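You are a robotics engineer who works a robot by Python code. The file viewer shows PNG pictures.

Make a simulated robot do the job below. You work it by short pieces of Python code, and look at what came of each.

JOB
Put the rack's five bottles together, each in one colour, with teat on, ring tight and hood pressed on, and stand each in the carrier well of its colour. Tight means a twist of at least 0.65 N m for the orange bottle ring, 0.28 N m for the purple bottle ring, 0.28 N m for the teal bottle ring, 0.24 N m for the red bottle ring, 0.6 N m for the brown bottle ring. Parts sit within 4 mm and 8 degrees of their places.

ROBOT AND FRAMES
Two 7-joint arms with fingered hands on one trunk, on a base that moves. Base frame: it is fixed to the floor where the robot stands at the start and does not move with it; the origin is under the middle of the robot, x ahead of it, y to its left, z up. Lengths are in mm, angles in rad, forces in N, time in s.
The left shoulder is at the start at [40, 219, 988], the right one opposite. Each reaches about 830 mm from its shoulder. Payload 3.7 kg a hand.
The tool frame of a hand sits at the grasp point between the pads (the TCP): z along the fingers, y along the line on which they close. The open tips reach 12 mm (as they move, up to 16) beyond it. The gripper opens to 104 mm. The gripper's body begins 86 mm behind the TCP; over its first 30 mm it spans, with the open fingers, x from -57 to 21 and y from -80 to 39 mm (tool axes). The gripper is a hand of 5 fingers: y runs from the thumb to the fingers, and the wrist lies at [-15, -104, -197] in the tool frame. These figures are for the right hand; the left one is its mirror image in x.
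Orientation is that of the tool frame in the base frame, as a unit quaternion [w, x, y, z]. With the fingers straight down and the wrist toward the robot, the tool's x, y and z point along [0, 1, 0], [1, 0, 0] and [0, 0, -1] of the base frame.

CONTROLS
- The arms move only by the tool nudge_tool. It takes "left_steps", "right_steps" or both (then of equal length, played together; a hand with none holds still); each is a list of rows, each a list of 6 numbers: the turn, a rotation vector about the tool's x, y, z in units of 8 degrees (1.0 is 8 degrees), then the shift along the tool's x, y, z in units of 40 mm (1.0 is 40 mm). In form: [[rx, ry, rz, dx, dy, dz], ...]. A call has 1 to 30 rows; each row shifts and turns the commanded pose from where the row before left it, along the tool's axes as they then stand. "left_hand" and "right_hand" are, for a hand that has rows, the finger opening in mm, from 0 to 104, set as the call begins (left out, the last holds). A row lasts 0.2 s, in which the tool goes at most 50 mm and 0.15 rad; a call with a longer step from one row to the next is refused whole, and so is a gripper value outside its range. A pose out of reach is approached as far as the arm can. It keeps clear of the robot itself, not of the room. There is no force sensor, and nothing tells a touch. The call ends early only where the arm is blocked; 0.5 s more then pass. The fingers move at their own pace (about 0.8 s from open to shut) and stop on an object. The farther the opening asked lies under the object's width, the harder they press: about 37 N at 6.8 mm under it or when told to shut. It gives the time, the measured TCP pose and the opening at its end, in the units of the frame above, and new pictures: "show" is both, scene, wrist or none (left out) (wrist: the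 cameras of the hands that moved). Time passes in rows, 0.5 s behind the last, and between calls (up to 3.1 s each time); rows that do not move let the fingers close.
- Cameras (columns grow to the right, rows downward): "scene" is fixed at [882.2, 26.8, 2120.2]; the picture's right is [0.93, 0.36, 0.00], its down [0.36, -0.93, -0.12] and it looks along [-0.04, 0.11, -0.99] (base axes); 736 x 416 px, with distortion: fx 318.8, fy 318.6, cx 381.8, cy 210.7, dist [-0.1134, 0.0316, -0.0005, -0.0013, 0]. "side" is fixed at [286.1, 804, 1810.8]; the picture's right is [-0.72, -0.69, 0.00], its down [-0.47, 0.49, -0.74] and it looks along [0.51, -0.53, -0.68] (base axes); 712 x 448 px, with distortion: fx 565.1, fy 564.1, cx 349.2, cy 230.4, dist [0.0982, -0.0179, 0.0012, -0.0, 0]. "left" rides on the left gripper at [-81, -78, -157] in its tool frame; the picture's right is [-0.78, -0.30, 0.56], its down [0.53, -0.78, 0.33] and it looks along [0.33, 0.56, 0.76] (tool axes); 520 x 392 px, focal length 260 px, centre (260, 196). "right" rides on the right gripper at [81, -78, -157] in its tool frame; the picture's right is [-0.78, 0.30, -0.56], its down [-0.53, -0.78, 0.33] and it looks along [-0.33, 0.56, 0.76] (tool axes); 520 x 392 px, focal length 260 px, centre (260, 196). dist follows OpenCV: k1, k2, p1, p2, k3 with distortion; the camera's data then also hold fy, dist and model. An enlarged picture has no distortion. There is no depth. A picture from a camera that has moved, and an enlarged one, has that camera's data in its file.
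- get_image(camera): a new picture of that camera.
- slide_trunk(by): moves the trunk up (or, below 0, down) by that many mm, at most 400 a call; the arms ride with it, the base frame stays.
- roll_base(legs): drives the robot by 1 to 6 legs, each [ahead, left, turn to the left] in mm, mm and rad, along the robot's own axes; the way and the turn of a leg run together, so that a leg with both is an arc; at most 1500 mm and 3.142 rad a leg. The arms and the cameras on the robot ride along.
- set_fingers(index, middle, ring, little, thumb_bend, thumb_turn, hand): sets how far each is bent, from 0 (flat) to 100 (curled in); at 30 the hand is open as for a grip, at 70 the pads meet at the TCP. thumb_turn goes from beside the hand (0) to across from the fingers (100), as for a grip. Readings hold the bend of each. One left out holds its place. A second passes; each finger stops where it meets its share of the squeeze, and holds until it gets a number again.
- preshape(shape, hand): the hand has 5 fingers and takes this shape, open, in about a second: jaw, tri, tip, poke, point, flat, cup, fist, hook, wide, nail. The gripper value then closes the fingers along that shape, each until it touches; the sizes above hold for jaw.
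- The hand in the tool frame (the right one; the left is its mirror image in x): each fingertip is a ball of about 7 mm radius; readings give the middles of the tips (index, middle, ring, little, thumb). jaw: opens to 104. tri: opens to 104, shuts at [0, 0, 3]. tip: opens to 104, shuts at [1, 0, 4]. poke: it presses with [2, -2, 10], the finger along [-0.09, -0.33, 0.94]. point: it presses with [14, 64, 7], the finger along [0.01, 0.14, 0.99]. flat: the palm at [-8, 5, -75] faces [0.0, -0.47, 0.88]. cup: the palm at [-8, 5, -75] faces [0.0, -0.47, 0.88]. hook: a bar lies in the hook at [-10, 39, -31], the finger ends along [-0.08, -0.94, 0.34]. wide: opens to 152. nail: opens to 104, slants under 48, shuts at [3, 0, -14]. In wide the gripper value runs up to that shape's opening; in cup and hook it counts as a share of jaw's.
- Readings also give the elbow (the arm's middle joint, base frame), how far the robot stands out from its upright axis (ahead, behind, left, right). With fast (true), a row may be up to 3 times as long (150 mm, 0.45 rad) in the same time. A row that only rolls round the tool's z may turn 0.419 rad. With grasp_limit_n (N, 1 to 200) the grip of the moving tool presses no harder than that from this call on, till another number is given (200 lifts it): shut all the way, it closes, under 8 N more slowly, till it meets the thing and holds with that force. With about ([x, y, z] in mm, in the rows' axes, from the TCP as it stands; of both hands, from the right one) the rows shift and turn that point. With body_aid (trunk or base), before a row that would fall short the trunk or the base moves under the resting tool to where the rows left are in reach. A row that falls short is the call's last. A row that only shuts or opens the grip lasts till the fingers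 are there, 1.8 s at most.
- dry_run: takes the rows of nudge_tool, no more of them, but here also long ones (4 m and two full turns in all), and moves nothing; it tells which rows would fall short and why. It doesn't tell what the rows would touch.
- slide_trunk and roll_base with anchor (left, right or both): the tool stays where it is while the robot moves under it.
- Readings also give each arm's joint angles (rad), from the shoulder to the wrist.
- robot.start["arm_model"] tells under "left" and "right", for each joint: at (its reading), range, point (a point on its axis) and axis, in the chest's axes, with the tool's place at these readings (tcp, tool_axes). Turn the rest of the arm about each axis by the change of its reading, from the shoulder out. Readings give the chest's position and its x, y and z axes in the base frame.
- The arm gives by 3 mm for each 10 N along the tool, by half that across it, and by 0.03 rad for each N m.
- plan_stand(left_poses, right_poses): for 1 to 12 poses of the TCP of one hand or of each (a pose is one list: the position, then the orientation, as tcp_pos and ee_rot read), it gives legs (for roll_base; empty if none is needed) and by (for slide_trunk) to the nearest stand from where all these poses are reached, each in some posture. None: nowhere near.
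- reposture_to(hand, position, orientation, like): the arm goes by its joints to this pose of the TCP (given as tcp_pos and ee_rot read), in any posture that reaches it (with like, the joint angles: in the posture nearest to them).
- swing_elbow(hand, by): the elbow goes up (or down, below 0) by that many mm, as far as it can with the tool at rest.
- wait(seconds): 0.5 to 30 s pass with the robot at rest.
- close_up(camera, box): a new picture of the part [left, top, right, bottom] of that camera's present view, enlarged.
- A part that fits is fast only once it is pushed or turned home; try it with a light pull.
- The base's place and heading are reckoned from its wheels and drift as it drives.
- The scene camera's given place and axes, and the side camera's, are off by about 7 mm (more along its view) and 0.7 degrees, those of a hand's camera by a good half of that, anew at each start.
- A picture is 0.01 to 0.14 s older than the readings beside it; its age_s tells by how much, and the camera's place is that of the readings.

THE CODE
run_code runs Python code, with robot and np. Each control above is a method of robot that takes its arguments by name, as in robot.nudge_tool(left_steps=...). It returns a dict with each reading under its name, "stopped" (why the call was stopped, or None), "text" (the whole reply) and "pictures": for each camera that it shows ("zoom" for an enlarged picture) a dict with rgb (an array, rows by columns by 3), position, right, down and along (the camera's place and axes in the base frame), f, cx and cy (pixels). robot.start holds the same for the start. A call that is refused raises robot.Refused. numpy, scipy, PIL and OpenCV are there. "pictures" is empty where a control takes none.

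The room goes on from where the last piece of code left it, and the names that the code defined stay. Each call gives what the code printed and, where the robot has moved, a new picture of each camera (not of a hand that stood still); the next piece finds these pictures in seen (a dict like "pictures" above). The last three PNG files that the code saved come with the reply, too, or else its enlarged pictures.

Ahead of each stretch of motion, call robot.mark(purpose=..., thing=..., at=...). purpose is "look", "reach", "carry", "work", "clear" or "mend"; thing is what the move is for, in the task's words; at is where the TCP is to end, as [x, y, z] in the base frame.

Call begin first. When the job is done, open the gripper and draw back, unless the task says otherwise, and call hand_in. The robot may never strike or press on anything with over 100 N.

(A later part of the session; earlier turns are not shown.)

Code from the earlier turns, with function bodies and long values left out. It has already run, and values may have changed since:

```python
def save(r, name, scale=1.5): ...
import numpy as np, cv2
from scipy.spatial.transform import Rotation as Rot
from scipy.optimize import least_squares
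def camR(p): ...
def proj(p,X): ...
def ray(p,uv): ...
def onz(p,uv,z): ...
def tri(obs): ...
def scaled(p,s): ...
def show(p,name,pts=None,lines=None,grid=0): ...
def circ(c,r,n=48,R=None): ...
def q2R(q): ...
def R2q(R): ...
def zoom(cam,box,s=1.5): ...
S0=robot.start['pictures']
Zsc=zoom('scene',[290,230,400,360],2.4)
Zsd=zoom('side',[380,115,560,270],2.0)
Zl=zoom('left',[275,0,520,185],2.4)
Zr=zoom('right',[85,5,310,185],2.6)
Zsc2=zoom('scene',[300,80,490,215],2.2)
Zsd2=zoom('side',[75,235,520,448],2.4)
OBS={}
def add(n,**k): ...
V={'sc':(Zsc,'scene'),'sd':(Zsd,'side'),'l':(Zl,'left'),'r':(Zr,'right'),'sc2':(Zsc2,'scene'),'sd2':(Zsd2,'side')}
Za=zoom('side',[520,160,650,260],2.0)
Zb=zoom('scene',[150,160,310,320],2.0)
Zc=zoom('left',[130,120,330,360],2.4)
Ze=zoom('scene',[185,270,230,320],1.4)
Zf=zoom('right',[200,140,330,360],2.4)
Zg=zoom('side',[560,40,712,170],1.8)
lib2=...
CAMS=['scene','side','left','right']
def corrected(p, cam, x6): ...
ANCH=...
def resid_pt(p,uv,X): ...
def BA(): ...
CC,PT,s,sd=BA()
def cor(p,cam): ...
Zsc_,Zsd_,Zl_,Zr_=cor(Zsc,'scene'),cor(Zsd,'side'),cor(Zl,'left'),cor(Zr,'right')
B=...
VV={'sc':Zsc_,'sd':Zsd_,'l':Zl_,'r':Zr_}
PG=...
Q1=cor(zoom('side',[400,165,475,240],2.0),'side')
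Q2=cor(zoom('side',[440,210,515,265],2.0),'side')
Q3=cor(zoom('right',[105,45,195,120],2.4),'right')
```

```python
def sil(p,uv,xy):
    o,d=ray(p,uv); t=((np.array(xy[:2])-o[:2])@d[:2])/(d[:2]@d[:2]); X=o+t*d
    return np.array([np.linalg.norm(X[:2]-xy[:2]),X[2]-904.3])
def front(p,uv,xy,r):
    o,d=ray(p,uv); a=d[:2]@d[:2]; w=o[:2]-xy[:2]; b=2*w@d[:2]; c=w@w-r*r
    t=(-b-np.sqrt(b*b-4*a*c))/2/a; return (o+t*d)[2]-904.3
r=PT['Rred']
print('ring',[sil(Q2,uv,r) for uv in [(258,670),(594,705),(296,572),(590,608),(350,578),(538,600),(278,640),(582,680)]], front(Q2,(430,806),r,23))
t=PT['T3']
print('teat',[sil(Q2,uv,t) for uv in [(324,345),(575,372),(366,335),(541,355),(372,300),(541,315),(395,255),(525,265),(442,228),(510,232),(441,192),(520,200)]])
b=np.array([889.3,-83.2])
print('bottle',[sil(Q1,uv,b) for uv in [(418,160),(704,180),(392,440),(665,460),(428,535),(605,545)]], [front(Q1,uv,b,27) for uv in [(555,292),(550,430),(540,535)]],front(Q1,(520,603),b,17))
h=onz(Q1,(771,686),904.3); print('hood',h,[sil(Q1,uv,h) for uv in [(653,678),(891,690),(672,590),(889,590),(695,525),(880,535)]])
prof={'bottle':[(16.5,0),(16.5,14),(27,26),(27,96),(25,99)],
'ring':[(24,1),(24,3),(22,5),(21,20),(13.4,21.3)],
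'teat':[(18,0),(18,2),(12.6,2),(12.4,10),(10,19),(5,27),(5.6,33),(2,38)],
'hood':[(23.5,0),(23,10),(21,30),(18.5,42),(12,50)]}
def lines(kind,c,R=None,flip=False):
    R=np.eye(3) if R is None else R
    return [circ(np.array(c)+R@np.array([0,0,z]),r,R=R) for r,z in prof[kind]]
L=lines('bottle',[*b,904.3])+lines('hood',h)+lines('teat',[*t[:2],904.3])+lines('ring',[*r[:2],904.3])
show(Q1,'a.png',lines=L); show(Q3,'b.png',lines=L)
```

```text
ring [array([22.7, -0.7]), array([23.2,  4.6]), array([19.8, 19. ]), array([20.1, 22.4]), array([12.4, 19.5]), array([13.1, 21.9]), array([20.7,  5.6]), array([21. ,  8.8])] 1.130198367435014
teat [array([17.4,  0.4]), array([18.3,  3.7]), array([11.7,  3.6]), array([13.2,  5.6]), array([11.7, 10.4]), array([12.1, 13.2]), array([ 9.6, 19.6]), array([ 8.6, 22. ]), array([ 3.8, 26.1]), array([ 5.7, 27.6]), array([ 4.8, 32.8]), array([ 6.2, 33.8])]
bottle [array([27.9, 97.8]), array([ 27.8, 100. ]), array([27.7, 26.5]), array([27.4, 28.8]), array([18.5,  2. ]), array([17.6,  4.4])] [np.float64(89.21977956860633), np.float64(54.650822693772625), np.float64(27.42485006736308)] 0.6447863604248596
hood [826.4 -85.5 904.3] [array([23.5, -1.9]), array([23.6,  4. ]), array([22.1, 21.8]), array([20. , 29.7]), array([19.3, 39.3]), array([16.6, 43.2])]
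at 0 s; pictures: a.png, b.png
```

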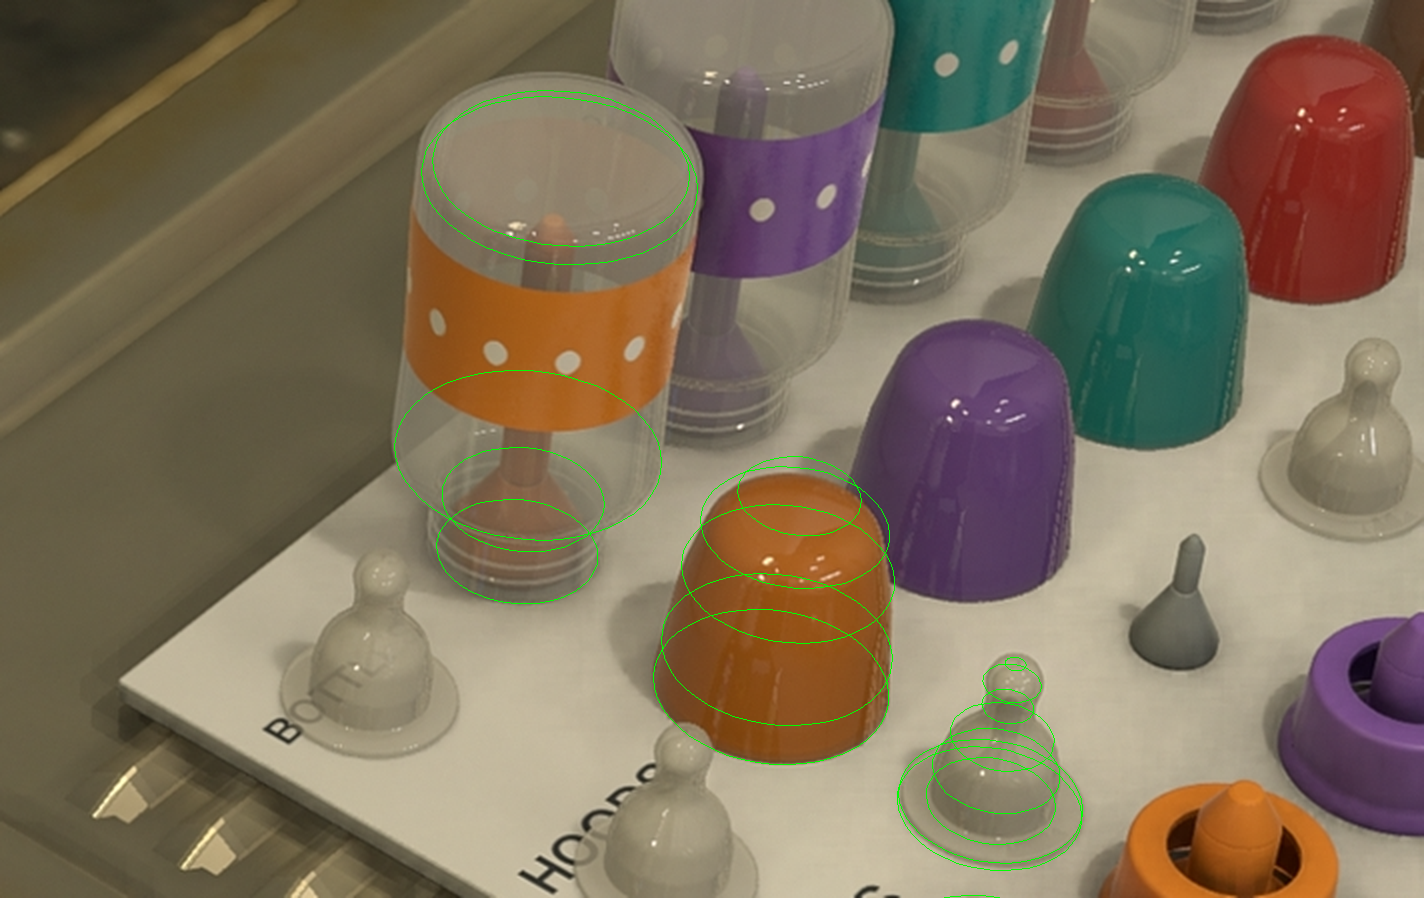

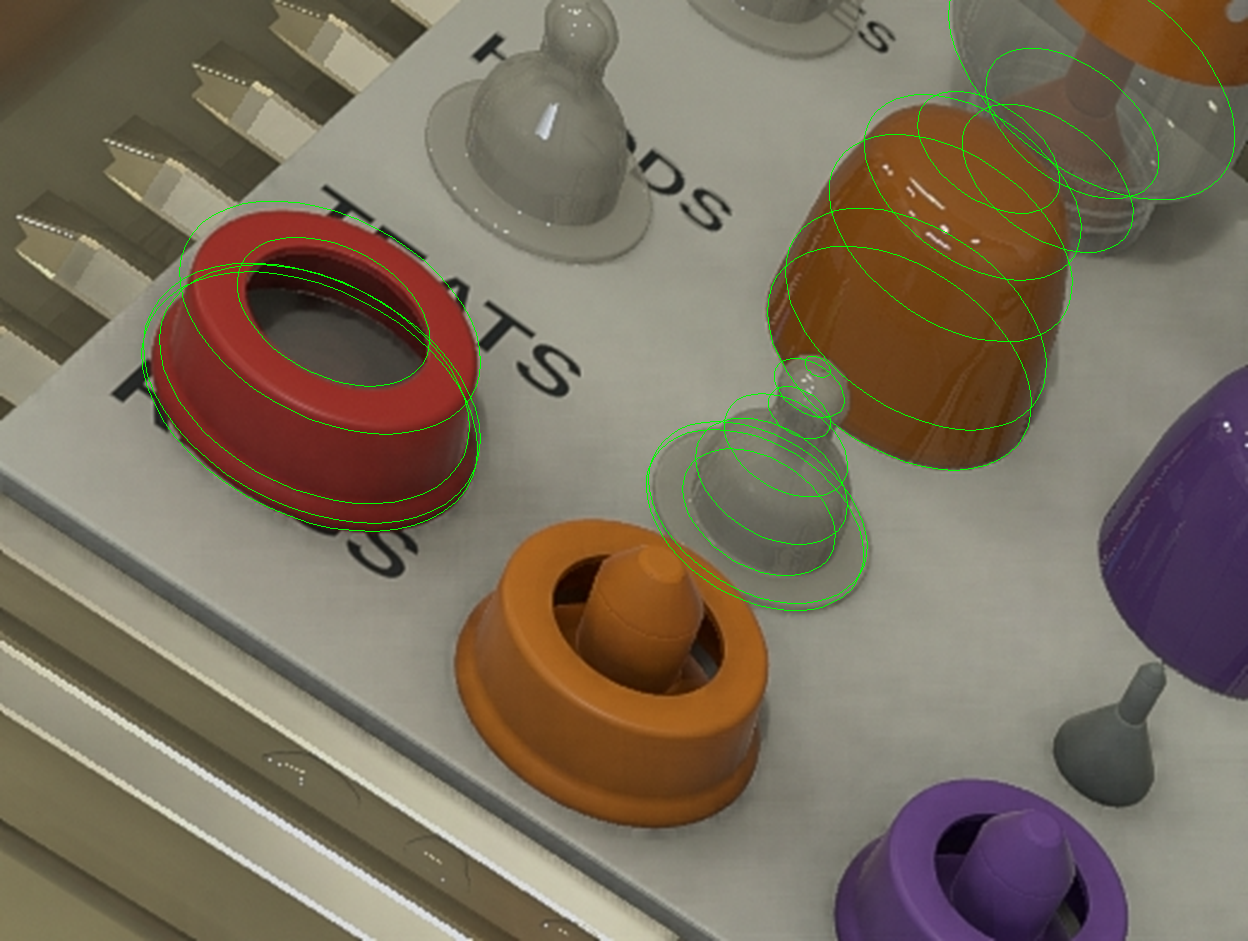

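```python
SC=cor(S0['scene'],'scene'); SD=cor(S0['side'],'side')
Zb_=cor(Zb,'scene'); Zsc2_=cor(Zsc2,'scene'); Zsd2_=cor(Zsd2,'side')
print('counter front',[onz(Zb_,uv,905) for uv in [(1118,0),(1000,345),(815,810)]], onz(Zsd2_,(1700,750),905))
print('wall',[onz(Zsc2_,uv,905) for uv in [(1520,30),(1235,910)]],[onz(Zsd2_,uv,905) for uv in [(0,665),(770,152)]])
print('base front',[onz(Zb_,(1078,130),z) for z in (100,200,300)],'back',[onz(Zb_,(645,200),z) for z in (100,200,300)],'right',[onz(Zb_,(815,412),z) for z in (100,200,300)])
print('sink corners',tri([(Zsc_,(1512,133)),(Zsd2_,(972,125))]),tri([(Zsc2_,(222,856)),(Zsd2_,(1682,548))]))
print('side wall',[onz(cor(Zg,'side'),uv,905) for uv in [(115,97),(1000,395)]])
print('tongs',tri([(Zsc2_,(977,715)),(Zsd2_,(835,388))]),tri([(Zsc2_,(984,806)),(Zsd2_,(872,320))]),tri([(Zsc2_,(608,784)),(Zsd2_,(1237,453))]))
print('brush',tri([(Zsc2_,(586,495)),(Zsd2_,(1142,741))]),tri([(Zsc2_,(407,666)),(Zsd2_,(1417,642))]))
print('well r',[sil(Zsd2_,uv,PT['Wteal']) for uv in [(323,600),(465,570),(333,598),(456,574)]])
print('heater',[onz(Zsc_,(1240,698),z) for z in (1300,1400,1500,1700,1900)])
print('steriliser',onz(SC,(450,70),905),onz(SC,(421,45),905),onz(SD,(20,400),1100))
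lib3=r'''
def fk(h,q,full=False):
    m=AM[h]; R=np.eye(3); t=np.zeros(3); pts=[]; axs=[]
    for i in range(7):
        a=np.array(m['axis'][i]); a=a/np.linalg.norm(a); p=np.array(m['point'][i])
        pts.append(R@p+t); axs.append(R@a)
        Ri=Rot.from_rotvec(a*(q[i]-m['at'][i])).as_matrix()
        t=t+R@(p-Ri@p); R=R@Ri
    P=R@np.array(m['tcp'])+t; Rt=R@np.array(m['tool_axes']).T
    return (P,Rt,np.array(pts),np.array(axs)) if full else (P,Rt)
def ik(h,P,R,q0,it=60):
    lo,hi=np.array(AM[h]['range']).T; q=np.clip(np.array(q0,float),lo,hi)
    for k in range(it):
        p,r,pts,axs=fk(h,q,True)
        e=np.r_[(P-p)/200,Rot.from_matrix(R@r.T).as_rotvec()]
        if np.linalg.norm(e)<1e-3: break
        J=np.vstack([np.cross(axs,p-pts).T/200,axs.T])
        free=np.ones(7,bool)
        for _ in range(3):
            Jf=J*free; dq=Jf.T@np.linalg.solve(Jf@Jf.T+1e-3*np.eye(6),e)
            bad=((q+dq>hi)&(q>=hi-1e-6))|((q+dq<lo)&(q<=lo+1e-6))
            if not bad.any(): break
            free&=~bad
        dq*=min(1,0.4/max(1e-9,np.abs(dq).max())); q=np.clip(q+dq,lo,hi)
    return q,float(np.linalg.norm(e))
'''
AM=robot.start['arm_model']; open('lib3.py','w').write(lib3); exec(lib3)
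for h in ('left','right'):
    P,R,pts,axs=fk(h,np.zeros(7),True); print(h,P,'\n',R.round(2).tolist(),'\n',pts,'\n',axs.round(2).tolist())
```

```text
counter front [array([444.6, 238.7, 905. ]), array([464.7, -53.2, 905. ]), array([ 471.6, -430.5,  905. ])] [470.4 166.  905. ]
wall [array([1097. ,  829.7,  905. ]), array([1111.7,  248.5,  905. ])] [array([1100.6,  697.5,  905. ]), array([1111.9,  187.9,  905. ])]
base front [array([180.3, 200.2, 100. ]), array([214.5, 191.2, 200. ]), array([248.7, 182.3, 300. ])] back [array([-319.5,  -90.2,  100. ]), array([-260.7,  -84.9,  200. ]), array([-201.8,  -79.5,  300. ])] right [array([   4.1, -266.2,  100. ]), array([  46.9, -252.2,  200. ]), array([  89.8, -238.2,  300. ])]
sink corners (array([1041. ,   83.1,  903.4]), [0.2, 0.2]) (array([541. ,  66.4, 904. ]), [0.1, 0.1])
side wall [array([1126.4, -995.9,  905. ]), array([  640.5, -1009.6,   905. ])]
tongs (array([928.7, 300.8, 919.3]), [0.5, 0.5]) (array([951.4, 251.6, 919. ]), [0.1, 0.1]) (array([740.7, 185.6, 919.1]), [0.0, 0.0])
brush (array([663.9, 346.6, 909.4]), [0.2, 0.2]) (array([602.6, 211.2, 909.9]), [0.6, 0.6])
well r [array([32.7, 40.5]), array([34.1, 26.2]), array([28.1, 39. ]), array([29.5, 25.1])]
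heater [array([ 965.7, -150.8, 1300. ]), array([ 954.8, -130.5, 1400. ]), array([ 943.9, -110.1, 1500. ]), array([ 922.2,  -69.4, 1700. ]), array([ 900.4,  -28.7, 1900. ])]
steriliser [878.8 812.5 905. ] [725.8 879.2 905. ] [ 912.7  801.  1100. ]
left [   4.5  204.4 -829.9] 
 [[0.0, 0.8, -0.6], [1.0, -0.0, -0.0], [-0.0, -0.6, -0.8]] 
 [[  38.8  151.7    0.5]
 [  38.8  220.3    0.4]
 [  38.9  220.2  -94.6]
 [  59.2  220.  -316.7]
 [  39.3  219.9 -410.4]
 [  39.5  219.6 -609.5]
 [  39.5  219.6 -664.5]] 
 [[0.0, -1.0, 0.0], [1.0, -0.0, 0.0], [-0.0, 0.0, 1.0], [-0.0, -1.0, 0.0], [-0.0, 0.0, 1.0], [-0.0, -1.0, 0.0], [-0.0, 0.0, 1.0]]
right [   4.5 -204.1 -829.5] 
 [[-0.0, 0.8, -0.6], [1.0, -0.0, -0.0], [-0.0, -0.6, -0.8]] 
 [[  38.8 -149.5    0.8]
 [  38.8 -218.     0.9]
 [  38.9 -218.1  -94.3]
 [  59.2 -218.4 -316.2]
 [  39.3 -218.6 -410. ]
 [  39.6 -218.9 -609.1]
 [  39.7 -218.9 -664.1]] 
 [[0.0, -1.0, 0.0], [-1.0, -0.0, -0.0], [0.0, -0.0, -1.0], [0.0, -1.0, 0.0], [0.0, -0.0, -1.0], [0.0, -1.0, 0.0], [0.0, -0.0, -1.0]]
at 0 s; pictures: none, as the robot has not moved
```

```python
import time
r=robot.dry_run(left_steps=[[0,0,0,0,1,0]]*8)
print(r)
r=robot.dry_run(left_steps=[[0,0,0,1,0,0]]*3)
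print(r)
def Rdown(yaw):
    c,s=np.cos(np.radians(yaw)),np.sin(np.radians(yaw))
    y=np.array([c,s,0]); z=np.array([0,0,-1.]); return np.stack([np.cross(y,z),y,z],1)
print(robot.plan_stand(left_poses=[[889,-83,990]+R2q(Rdown(-30)),[889,-83,1090]+R2q(Rdown(-30)),[974,681,1030]+R2q(Rdown(20))]))
Zh=zoom('scene',[0,0,330,416],2.2); show(Zh,'a.png',grid=100)
Zi=zoom('side',[480,60,712,448],2.2); show(Zi,'b.png',grid=100)
```

```text
{'stopped': None, 'text': 'left hand would fall short: row 3, 4, 5, 6, 7, 8 (row 3: joint 4 at its end (1 is at the shoulder); short by 29.0 mm and 0.0 rad; no clear posture reaches the last pose from here; it does with the base 200.0 mm ahead and 0.0 to the left and the trunk moved by 150.0; with body_aid the robot looks for a place from which the rows are in reach)\nleft fingertips at the last pose, as now bent (base frame): [[866.0, 48.0, 1190.0], [867.0, 65.0, 1189.0], [868.0, 82.0, 1193.0], [865.0, 97.0, 1212.0], [749.0, 53.0, 1191.0]]', 'left hand would fall short': 'row 3, 4, 5, 6, 7, 8 (row 3: joint 4 at its end (1 is at the shoulder); short by 29.0 mm and 0.0 rad; no clear posture reaches the last pose from here; it does with the base 200.0 mm ahead and 0.0 to the left and the trunk moved by 150.0; with body_aid the robot looks for a place from which the rows are in reach)', 'left fingertips at the last pose, as now bent (base frame)': [[866.0, 48.0, 1190.0], [867.0, 65.0, 1189.0], [868.0, 82.0, 1193.0], [865.0, 97.0, 1212.0], [749.0, 53.0, 1191.0]], 'pictures': {}}
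{'stopped': None, 'text': 'every row is in reach\nleft fingertips at the last pose, as now bent (base frame): [[545.0, 167.0, 1190.0], [546.0, 184.0, 1189.0], [547.0, 201.0, 1193.0], [544.0, 216.0, 1212.0], [428.0, 173.0, 1191.0]]', 'every row is in reach': '', 'left fingertips at the last pose, as now bent (base frame)': [[545.0, 167.0, 1190.0], [546.0, 184.0, 1189.0], [547.0, 201.0, 1193.0], [544.0, 216.0, 1212.0], [428.0, 173.0, 1191.0]], 'pictures': {}}
{'stopped': None, 'text': 'legs: None\nby: None', 'legs': None, 'by': None, 'pictures': {}}
at 0 s; pictures: scene, side, a.png, b.png
```

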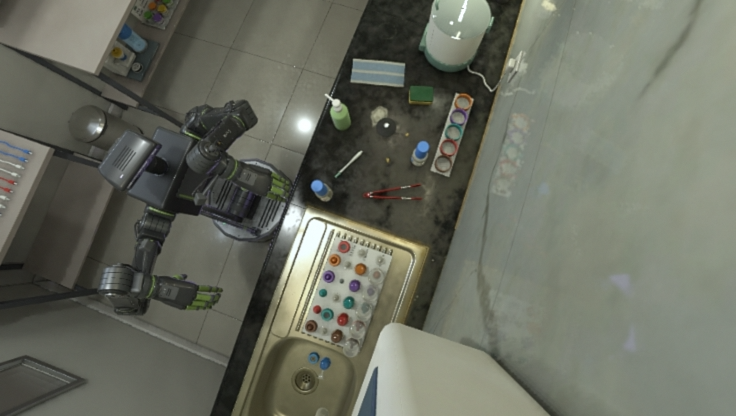

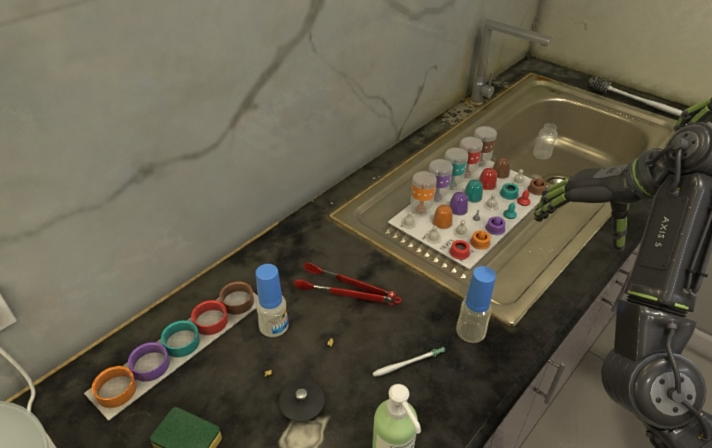

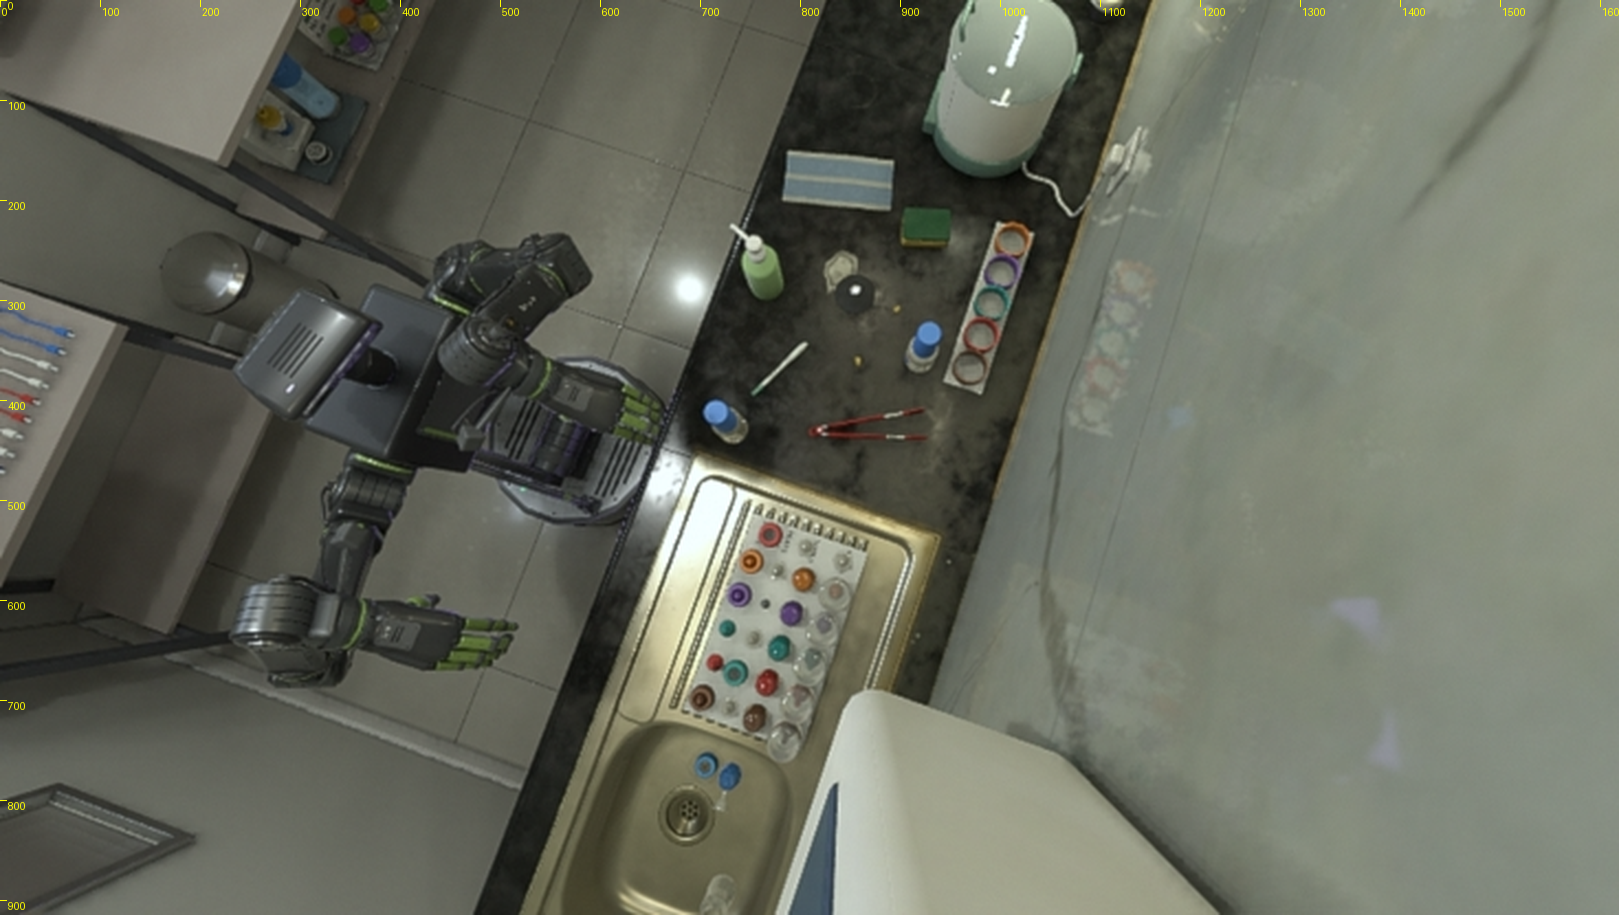

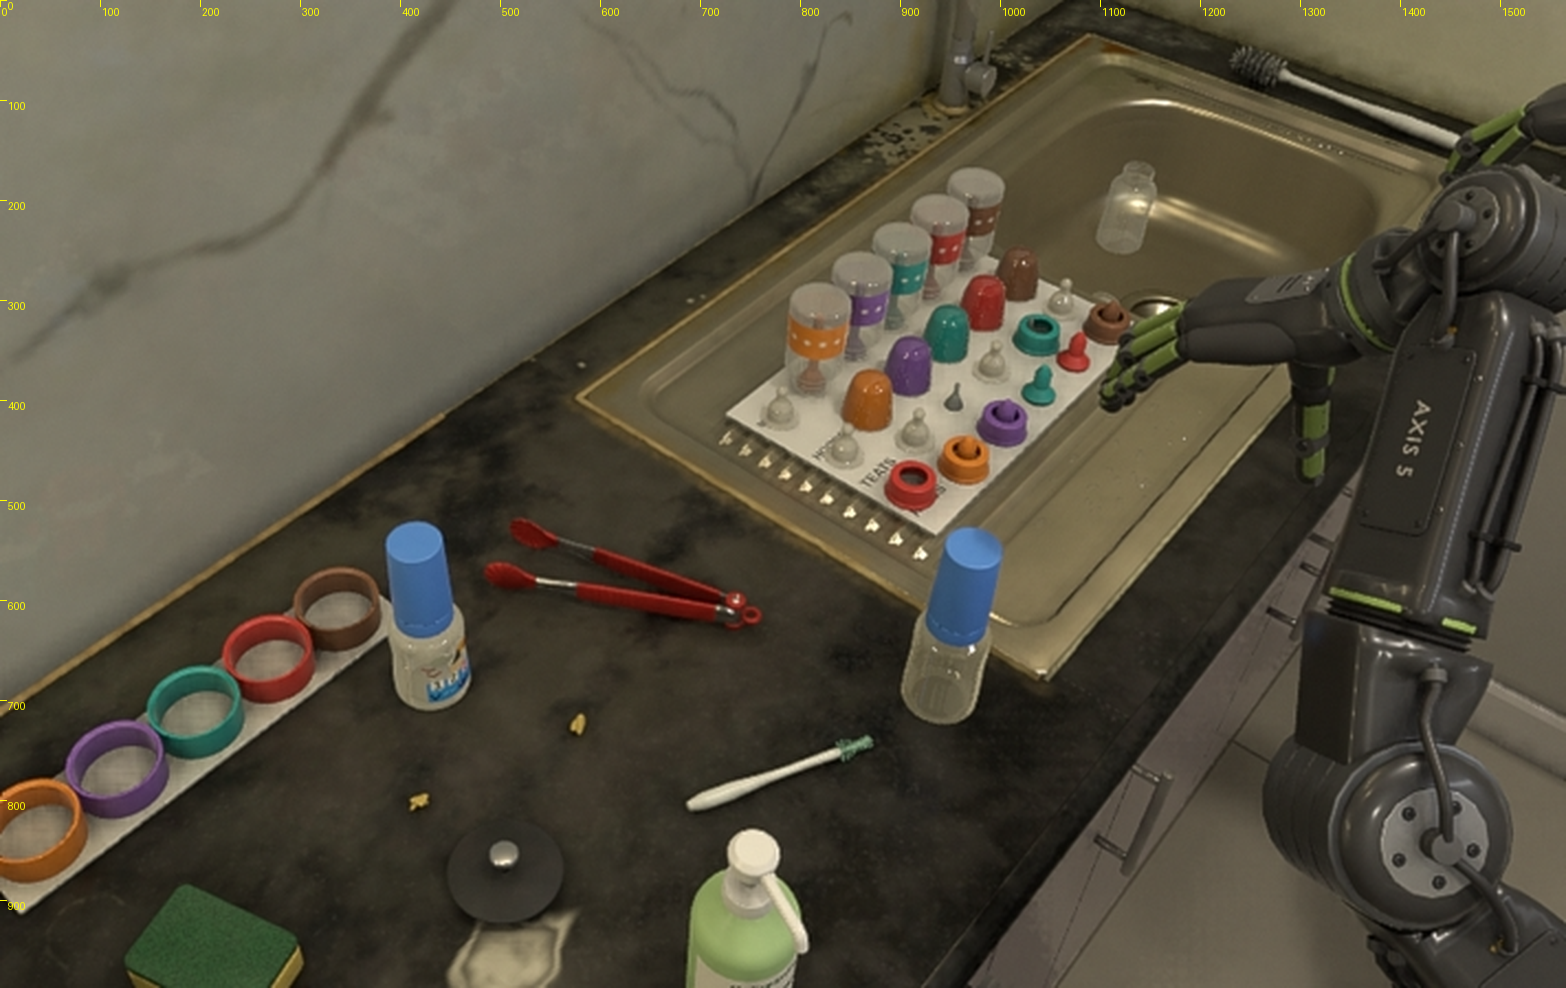

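```python
pts=[(645,200),(665,305),(735,385),(815,412),(900,408),(1078,130),(1045,75),(975,25),(880,3)]
for z in (150,200,250,300):
    P=np.array([onz(Zb_,uv,z)[:2] for uv in pts])
    s=least_squares(lambda x:np.linalg.norm(P-x[:2],axis=1)-x[2],[0,0,270]); print(z,s.x,s.fun)
Zi_=cor(Zi,'side')
def onx(p,uv,x):
    o,d=ray(p,uv); return o+d*(x-o[0])/d[0]
print('door bottom',[onx(Zi_,(1372,640),x) for x in (470,485,500)],[onx(Zi_,(1230,740),x) for x in (470,485,500,540)])
print('edge',[onz(Zi_,uv,905) for uv in [(920,985),(1140,730),(1350,480)]])
# finger joints of the right hand: scene (Ze) + right cam (Zf); left hand: side (Za) + left cam (Zc)
def totool(h,X,st=robot.start): return (X-np.array(st[h+'_tcp_pos']))@q2R(st[h+'_ee_rot'])
Ze_,Zf_,Za_,Zc_,Zg_=cor(Ze,'scene'),cor(Zf,'right'),cor(Za,'side'),cor(Zc,'left'),cor(Zg,'side')
for n,o in {'iPIP':[(Ze_,(553,188)),(Zf_,(722,130))],'iDIP':[(Ze_,(630,197)),(Zf_,(657,160))],'mPIP':[(Ze_,(580,291)),(Zg_,(1039,473))],'mDIP':[(Ze_,(648,280)),(Zg_,(995,553))],'tIP':[(Ze_,(240,66)),(Zf_,(494,765))]}.items():
    X,e=tri(o); print(n,totool('right',X),e)
def ontoolx(p,uv,h,x,st=robot.start):
    o,d=ray(p,uv); o=totool(h,o,st); d=d@q2R(st[h+'_ee_rot']); return o+d*(x-o[0])/d[0]
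for n,uv,x in [('lPIP',(428,432),52),('lDIP',(355,474),51),('lMCP',(567,322),45),('rPIP',(377,371),38),('rMCP',(560,257),26),('mMCP',(565,190),6),('tIP',(984,671),10),('tMCP',(1018,480),0),('t0',(1018,385),0)]:
    print(n,ontoolx(Za_,uv,'left',x))
```

```text
150 [-23.1   8.8 277.3] [  6.5   4.4   2.1  -5.   -8.3  11.7   5.9  -6.2 -11.3]
200 [ -0.4   9.  270.3] [  6.4   4.3   2.1  -4.8  -8.1  11.4   5.8  -6.  -11. ]
250 [ 22.3   9.3 263.3] [  6.2   4.2   2.   -4.7  -7.8  11.1   5.6  -5.9 -10.8]
300 [ 44.9   9.5 256.3] [  6.1   4.1   2.   -4.6  -7.6  10.8   5.5  -5.7 -10.5]
door bottom [array([  470. , -1267.4,  -166.5]), array([  485. , -1440.9,  -332. ]), array([  500. , -1614.5,  -497.5])] [array([ 470. , -368.8,  450.5]), array([ 485. , -467.1,  336.7]), array([ 500. , -565.4,  222.8]), array([ 540. , -827.6,  -80.8])]
edge [array([466.8, 342.3, 905. ]), array([463.5,  61.9, 905. ]), array([ 462.8, -309.9,  905. ])]
iPIP [ 15.8  44.6 -37.2] [0.4, 0.4]
iDIP [ 13.3  52.7 -12.5] [0.2, 0.2]
mPIP [ -3.2  63.5 -40.4] [0.3, 0.3]
mDIP [ -4.2  65.7 -11.3] [0.3, 0.3]
tIP [  9.  -53.  -18.8] [0.5, 0.5]
lPIP [ 52.  37. -49.]
lDIP [ 51.   47.4 -32.6]
lMCP [ 45.   22.7 -77.3]
rPIP [ 38.   53.6 -44.7]
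rMCP [ 26.   33.2 -74.5]
mMCP [  6.   42.4 -72.8]
tIP [ 10.  -52.2 -21.8]
tMCP [  0.  -43.3 -53.4]
t0 [  0.  -37.5 -70.9]
at 0 s; pictures: none, as the robot has not moved
```

```python
robot.mark(purpose='reach',thing='orange bottle',at=[889,-83,992])
r=robot.preshape(shape='tri',hand='left'); print(r['text'])
st_tri=r
def tipsW(r,h): return np.array(r[h+'_tcp_pos'])+np.array(r[h+'_fingertips'])@q2R(r[h+'_ee_rot']).T
Za2=cor(zoom('side',[520,160,650,260],1.6),'side'); show(Za2,'a.png',pts=tipsW(r,'left'),grid=100)
Zc2=cor(zoom('left',[130,120,330,360],2.0),'left'); show(Zc2,'b.png',pts=tipsW(r,'left'),grid=100)
Zb2=cor(zoom('scene',[235,160,300,205],1.4),'scene'); show(Zb2,'c.png',pts=tipsW(r,'left'),grid=100)
```

```text
t: 0.9
left_tcp_pos: [488.6, 52.7, 1192.0]
left_ee_rot: [-0.001, 0.707, 0.707, 0.001]
left_grip_width: 101.7
left_shape: tri
left_bend: [31.0, 30.0, 93.0, 92.0, 30.0, 97.0]
left_fingertips: [[-9.5, 58.1, 3.1], [10.1, 58.3, 4.2], [24.8, -7.0, -52.7], [37.0, -7.8, -55.7], [0.1, -58.6, 2.0]]
left_joint angles: [2.173, 0.145, -1.016, 1.038, 1.23, -2.012, 0.805]
left_elbow: [298.0, 247.5, 1177.0]
right_tcp_pos: [416.5, -271.9, 1212.1]
right_ee_rot: [-0.001, 0.708, 0.706, 0.001]
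right_grip_width: 103.9
right_shape: jaw
right_bend: [30.0, 30.0, 30.0, 30.0, 30.0, 97.0]
right_fingertips: [[6.1, 57.8, 2.8], [-11.0, 59.5, 4.7], [-28.3, 59.1, 0.2], [-43.0, 57.6, -19.4], [-0.2, -59.1, 2.1]]
right_joint angles: [2.393, 0.744, -1.267, 1.318, -1.546, 2.011, -2.539]
right_elbow: [201.3, -419.3, 1171.9]
trunk travel left (down, up): [-225.0, 246.0]
robot x, y, heading: [-2.0, -2.8, -0.001]
stands out: [564.0, 428.0, 326.0, 494.0]
chest position: [0.7, -0.6, 987.1]
chest axes: [[1.0, 0.0, -0.0012], [0.0, 1.0, 0.0011], [0.0012, -0.0011, 1.0]]
at 1 s; pictures: scene, side, a.png, b.png, c.png
```

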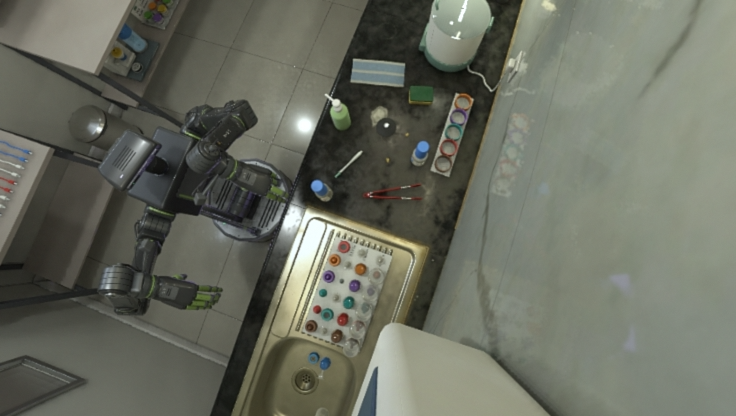

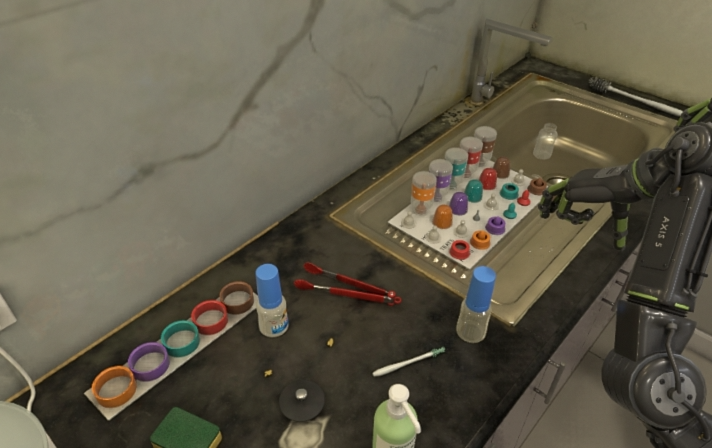

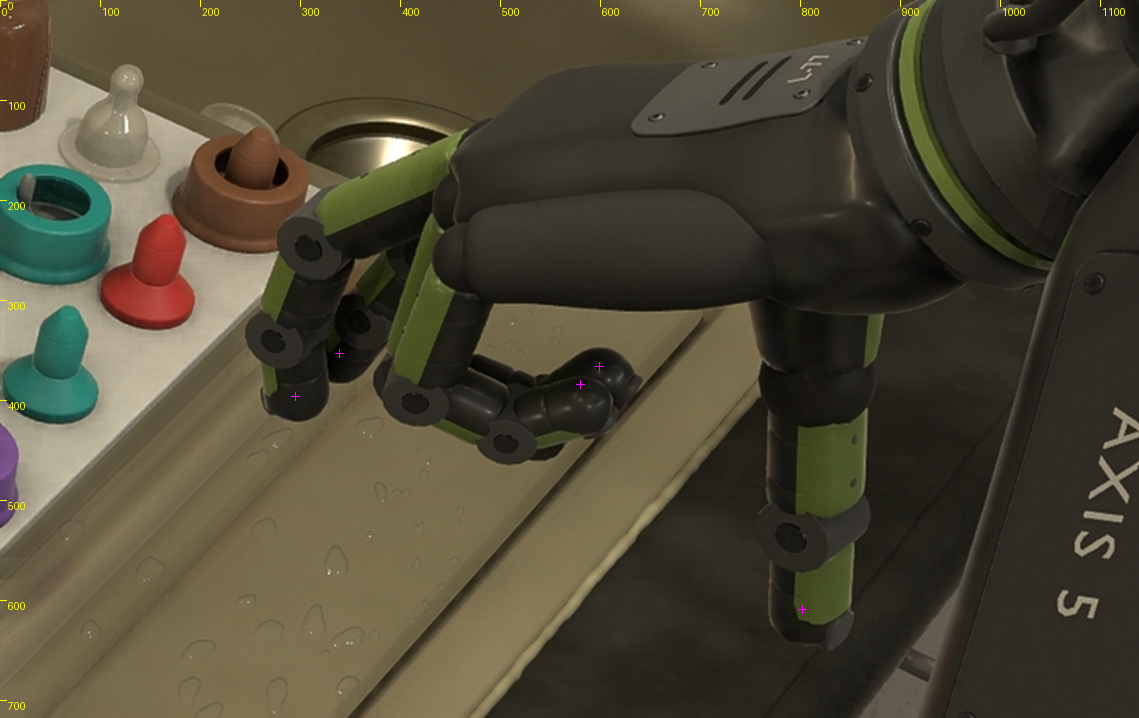

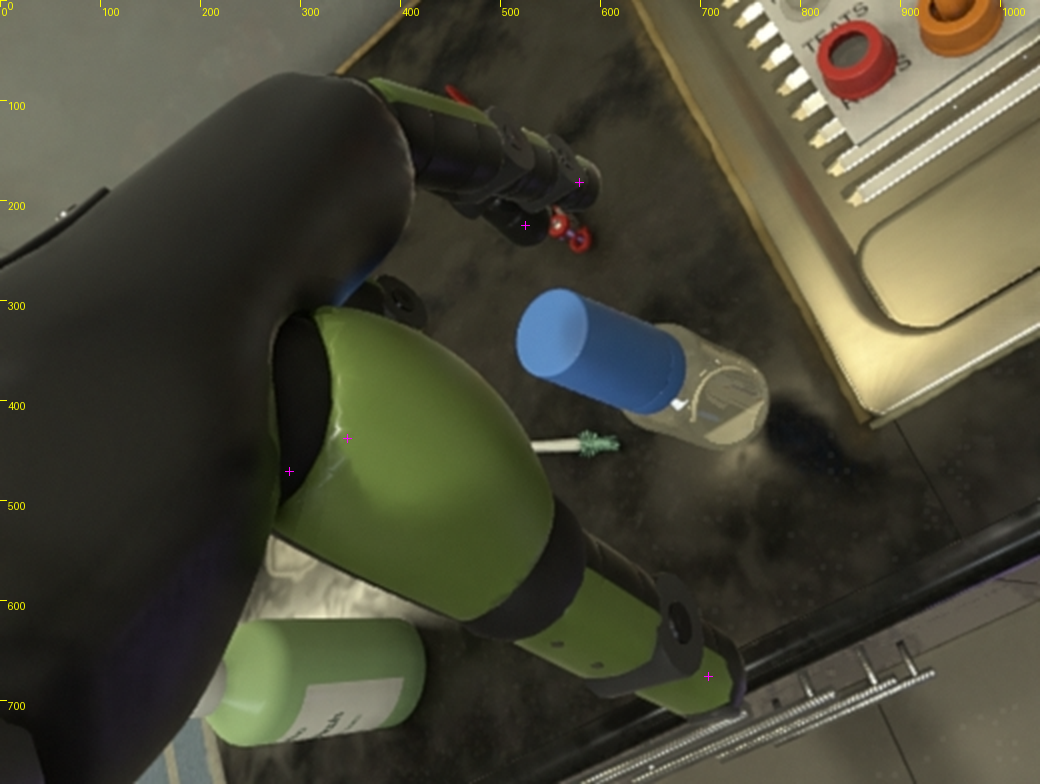

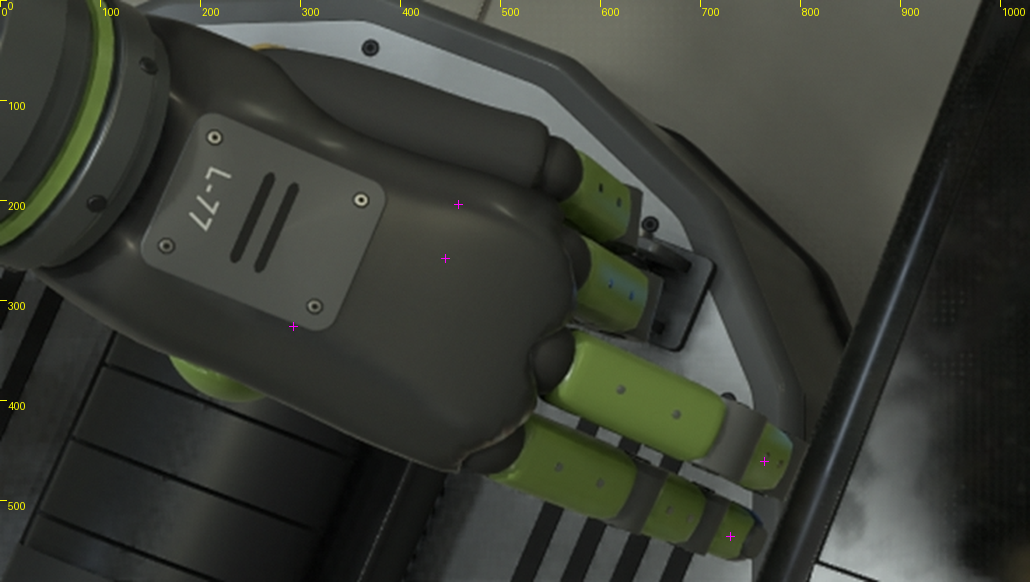

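```python
for n,uv,x in [('lPIP',(416,403),50),('lDIP',(505,442),47),('mPIP',(309,248),18),('mDIP',(273,342),18),('iDIP',(356,323),-2)]:
    print(n,ontoolx(Za2,uv,'left',x,st_tri))
print('rPIP',ontoolx(Zc2,(397,300),'left',20,st_tri))
lib4=r'''
def chain(M,T,L,sgn=1):
    M=np.array(M,float);T=np.array(T,float); d=np.linalg.norm(T-M); u=(T-M)/d
    n=np.array([0,sgn,0.]); n=n-u*(n@u); n/=np.linalg.norm(n)
    a=0
    for a in np.linspace(0,1.6,81):
        an=np.array([0,-a,-1.7*a]); v=np.array([np.cos(an),np.sin(an)]).T*np.array(L)[:,None]
        if np.linalg.norm(v.sum(0))<=d: break
    e=v.sum(0); th=-np.arctan2(e[1],e[0]); Rm=np.array([[np.cos(th),-np.sin(th)],[np.sin(th),np.cos(th)]])
    p=np.cumsum(v,0)@Rm.T*(d/np.linalg.norm(e))
    return [M]+[M+u*x+n*y for x,y in p]
def hand_spheres(h,shape,op):
    y=op/2+7.5; segs=[]
    def addc(P,r):
        for a,b,rr in zip(P[:-1],P[1:],r): segs.append((a,b,rr))
    ix=-9.5 if shape=='tri' else -6
    addc(chain([-13,28,-76],[ix,y,3.3],[42,26,17]),[9,8.5,7.5])
    addc(chain([7,40,-76],[10.3,y,4],[43,29,17]),[9,8.5,7.5])
    addc(chain([0,-36,-90],[0,-y,2.3],[40,35,23],-1),[15,10,8.5])
    if shape=='tri':
        addc(np.array([[26,33,-75],[28,30,-33],[26,4,-37],[25,-7,-53.]]),[9,8.5,7.5])
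        addc(np.array([[45,23,-77],[42,26,-44],[39,6,-44],[37,-8,-56.]]),[9,8.5,7.5])
    else:
        addc(chain([26,33,-75],[28,y,0],[41,28,17]),[9,8.5,7.5])
        addc(chain([45,23,-77],[42.5,y,-17],[33,20,17]),[9,8.5,7.5])
    for a,b,r in [([-10,22,-82],[-5,-45,-115],15),([8,30,-82],[10,-45,-118],16),([26,25,-82],[25,-45,-118],16),([45,16,-82],[40,-35,-112],13),([15,-52,-128],[15,-75,-158],44),([-81,-78,-160],[-86,-86,-170],24),([-81,-78,-157],[-15,-75,-150],8)]:
        segs.append((np.array(a,float),np.array(b,float),r))
    S=[]
    for a,b,r in segs:
        n=max(2,int(np.linalg.norm(b-a)/5)+1)
        for t in np.linspace(0,1,n): S.append([*(a+(b-a)*t),r])
    S.append([15,-104,-197,62])
    S=np.array(S)
    if h=='right': S[:,0]*=-1
    return S
def place(S,P,R): return np.c_[S[:,:3]@R.T+P,S[:,3]]
def clear(S,obs,skip=()):
    best=(1e9,None)
    for n,cyls in obs.items():
        if n in skip: continue
        for x,y,z0,z1,r in cyls:
            dr=np.hypot(S[:,0]-x,S[:,1]-y)-r; dz=np.maximum(z0-S[:,2],S[:,2]-z1)
            d=np.hypot(np.maximum(dr,0),np.maximum(dz,0))+np.minimum(np.maximum(dr,dz),0)-S[:,3]
            if d.min()<best[0]: best=(round(float(d.min()),1),n)
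    return best
def Rdown(yaw):
    c,s=np.cos(np.radians(yaw)),np.sin(np.radians(yaw))
    y=np.array([c,s,0]); z=np.array([0,0,-1.]); return np.stack([np.cross(y,z),y,z],1)
SH={'bottle':[(0,15,18.3),(15,22,23),(22,103,27.7)],'hood':[(0,14,23.5),(14,28,22.3),(28,40,20.5),(40,48,17)],'ring':[(0,5,23),(5,21,21)],
'teat':[(0,2,17.8),(2,14,12.4),(14,22,10.5),(22,39,6)],'bpeg':[(0,14,14),(14,24,9),(24,84,5)],'hpeg':[(0,8,19),(8,42,9)],'rpeg':[(0,8,16),(8,36,8.5)],'tpeg':[(0,8,9),(8,27,4)]}
'''
open('lib4.py','w').write(lib4); exec(lib4)
COL=['orange','purple','teal','red','brown']; ZP=904.3
POS={}
ev=np.array([2.05,-65.6])
for i,c in enumerate(COL):
    POS['bottle_'+c]=np.array([889.3,-83.2])+ev*i; POS['hood_'+c]=np.array([826.4,-85.0])+ev*i
    POS['ring_'+c]=PT['R'+c][:2].copy()
    POS['bpeg_'+c]=POS['bottle_'+c].copy(); POS['hpeg_'+c]=POS['hood_'+c].copy()
    POS['rpeg_'+c]=np.array([721.0,-87.5])+ev*i; POS['tpeg_'+c]=np.array([773.4,-86.3])+ev*i
    POS['teat_%d'%(i+1)]=PT['T%d'%(i+1)][:2].copy()
FIX={'blueA':[(883,397,905,1063,31)],'blueB':[(592,138,905,1070,31)],'soap':[(546,433,905,1090,36),(515,450,1065,1095,28)],'steril':[(860,930,905,1200,135)]}
def obstacles(gone=()):
    o={n:[(p[0],p[1],ZP+a,ZP+b,r) for a,b,r in SH[n.split('_')[0]]] for n,p in POS.items() if n not in gone}
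    o.update(FIX); return o
GZ={'bottle':91,'teat':13,'ring':15,'hood':27}; OP={'bottle':68,'teat':34,'ring':52,'hood':54}
teat_for=dict(zip(COL,[2,1,3,4,5]))
gone=[]
yaws=list(range(-120,91,15)); print(' '*14,' '.join('%5d'%y for y in yaws))
for c in COL:
    for n in ['bottle_'+c,'teat_%d'%teat_for[c],'ring_'+c,'hood_'+c]:
        k=n.split('_')[0]; o=obstacles(gone+[n]); S=hand_spheres('left','tri',OP[k])
        row=[clear(place(S,np.r_[POS[n],ZP+GZ[k]],Rdown(y)),o)[0] for y in yaws]
        print('%-14s'%n,' '.join('%5.0f'%v for v in row)); gone.append(n)
```

```text
lPIP [ 50.   19.4 -42.3]
lDIP [ 47.   -0.  -41.1]
mPIP [ 18.   62.6 -42.2]
mDIP [ 18.   64.3 -13.7]
iDIP [ -2.   54.1 -13.1]
rPIP [ 20.   25.2 -38.8]
                -120  -105   -90   -75   -60   -45   -30   -15     0    15    30    45    60    75    90
bottle_orange    -11   -15   -15   -14   -11    -1    11    23    28    28    23    12    -1   -11   -14
teat_2            -4    -3   -11   -10    -6    -4     3     8     6     7    12    16    13     5    -3
ring_orange       -4    -7    -6    -3    -0     2    -1    -9    -8    -7    -2    -6   -10    -7    -7
hood_orange       -3   -10    -8    -7    -3    -0     8    -4    -4    -0     7    14     6    -3    -7
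bottle_purple    -11   -15   -15   -14   -11    -1    11    23    28    28    23    12    -1   -11   -14
teat_1             3     1    -4     4     4     9    16    23    30    31    24    20    16     4    -5
ring_purple        8    -1    -0     4     8     9     4    -6    -3    -3     3    10     9    -1    -0
hood_purple       -3   -10    -8    -7    -3    -0     8    -4    -4     2     7    14     6    -3    -7
bottle_teal      -11   -15   -15   -14   -11    -1    11    23    28    28    23    12    -1   -11   -14
teat_3             8     8     8     6     2    -4    -1    -9    -7    -5    -1     4     7     7     4
ring_teal          3     2    -3     4     2    -3    -5   -14   -15   -10    -8     1     5     3     4
hood_teal         -3   -10    -8    -7    -3    -0     8    -4    -4    -0     7    14     6    -3    -7
bottle_red       -11   -15   -15   -14   -11    -1    11    23    28    28    23    12    -1   -11   -14
teat_4             7     7     7     7     2    -4    -1    -9    -7    -4    -1     4     7     7     7
ring_red          -5    -3    -0     5     9    13    16    24    32    29    20    12     2    -3     2
hood_red          -3   -10    -8    -7    -3    -0     8    -4    -4     2     7    14     6    -3    -7
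bottle_brown      24    16    11    14    22    28    28    28    28    28    28    25    15     9    10
teat_5             4     4     0     0    -6   -11   -10   -15   -12   -13   -10    -3     6     8     8
ring_brown         9     8     2     6     9     9     4    -6    -3    -3     3    10     9    -1     0
hood_brown        14     7     1     5    -1     4     9    -4    -4     2     7    14     9    -0     0
at 1 s; pictures: none, as the robot has not moved
```

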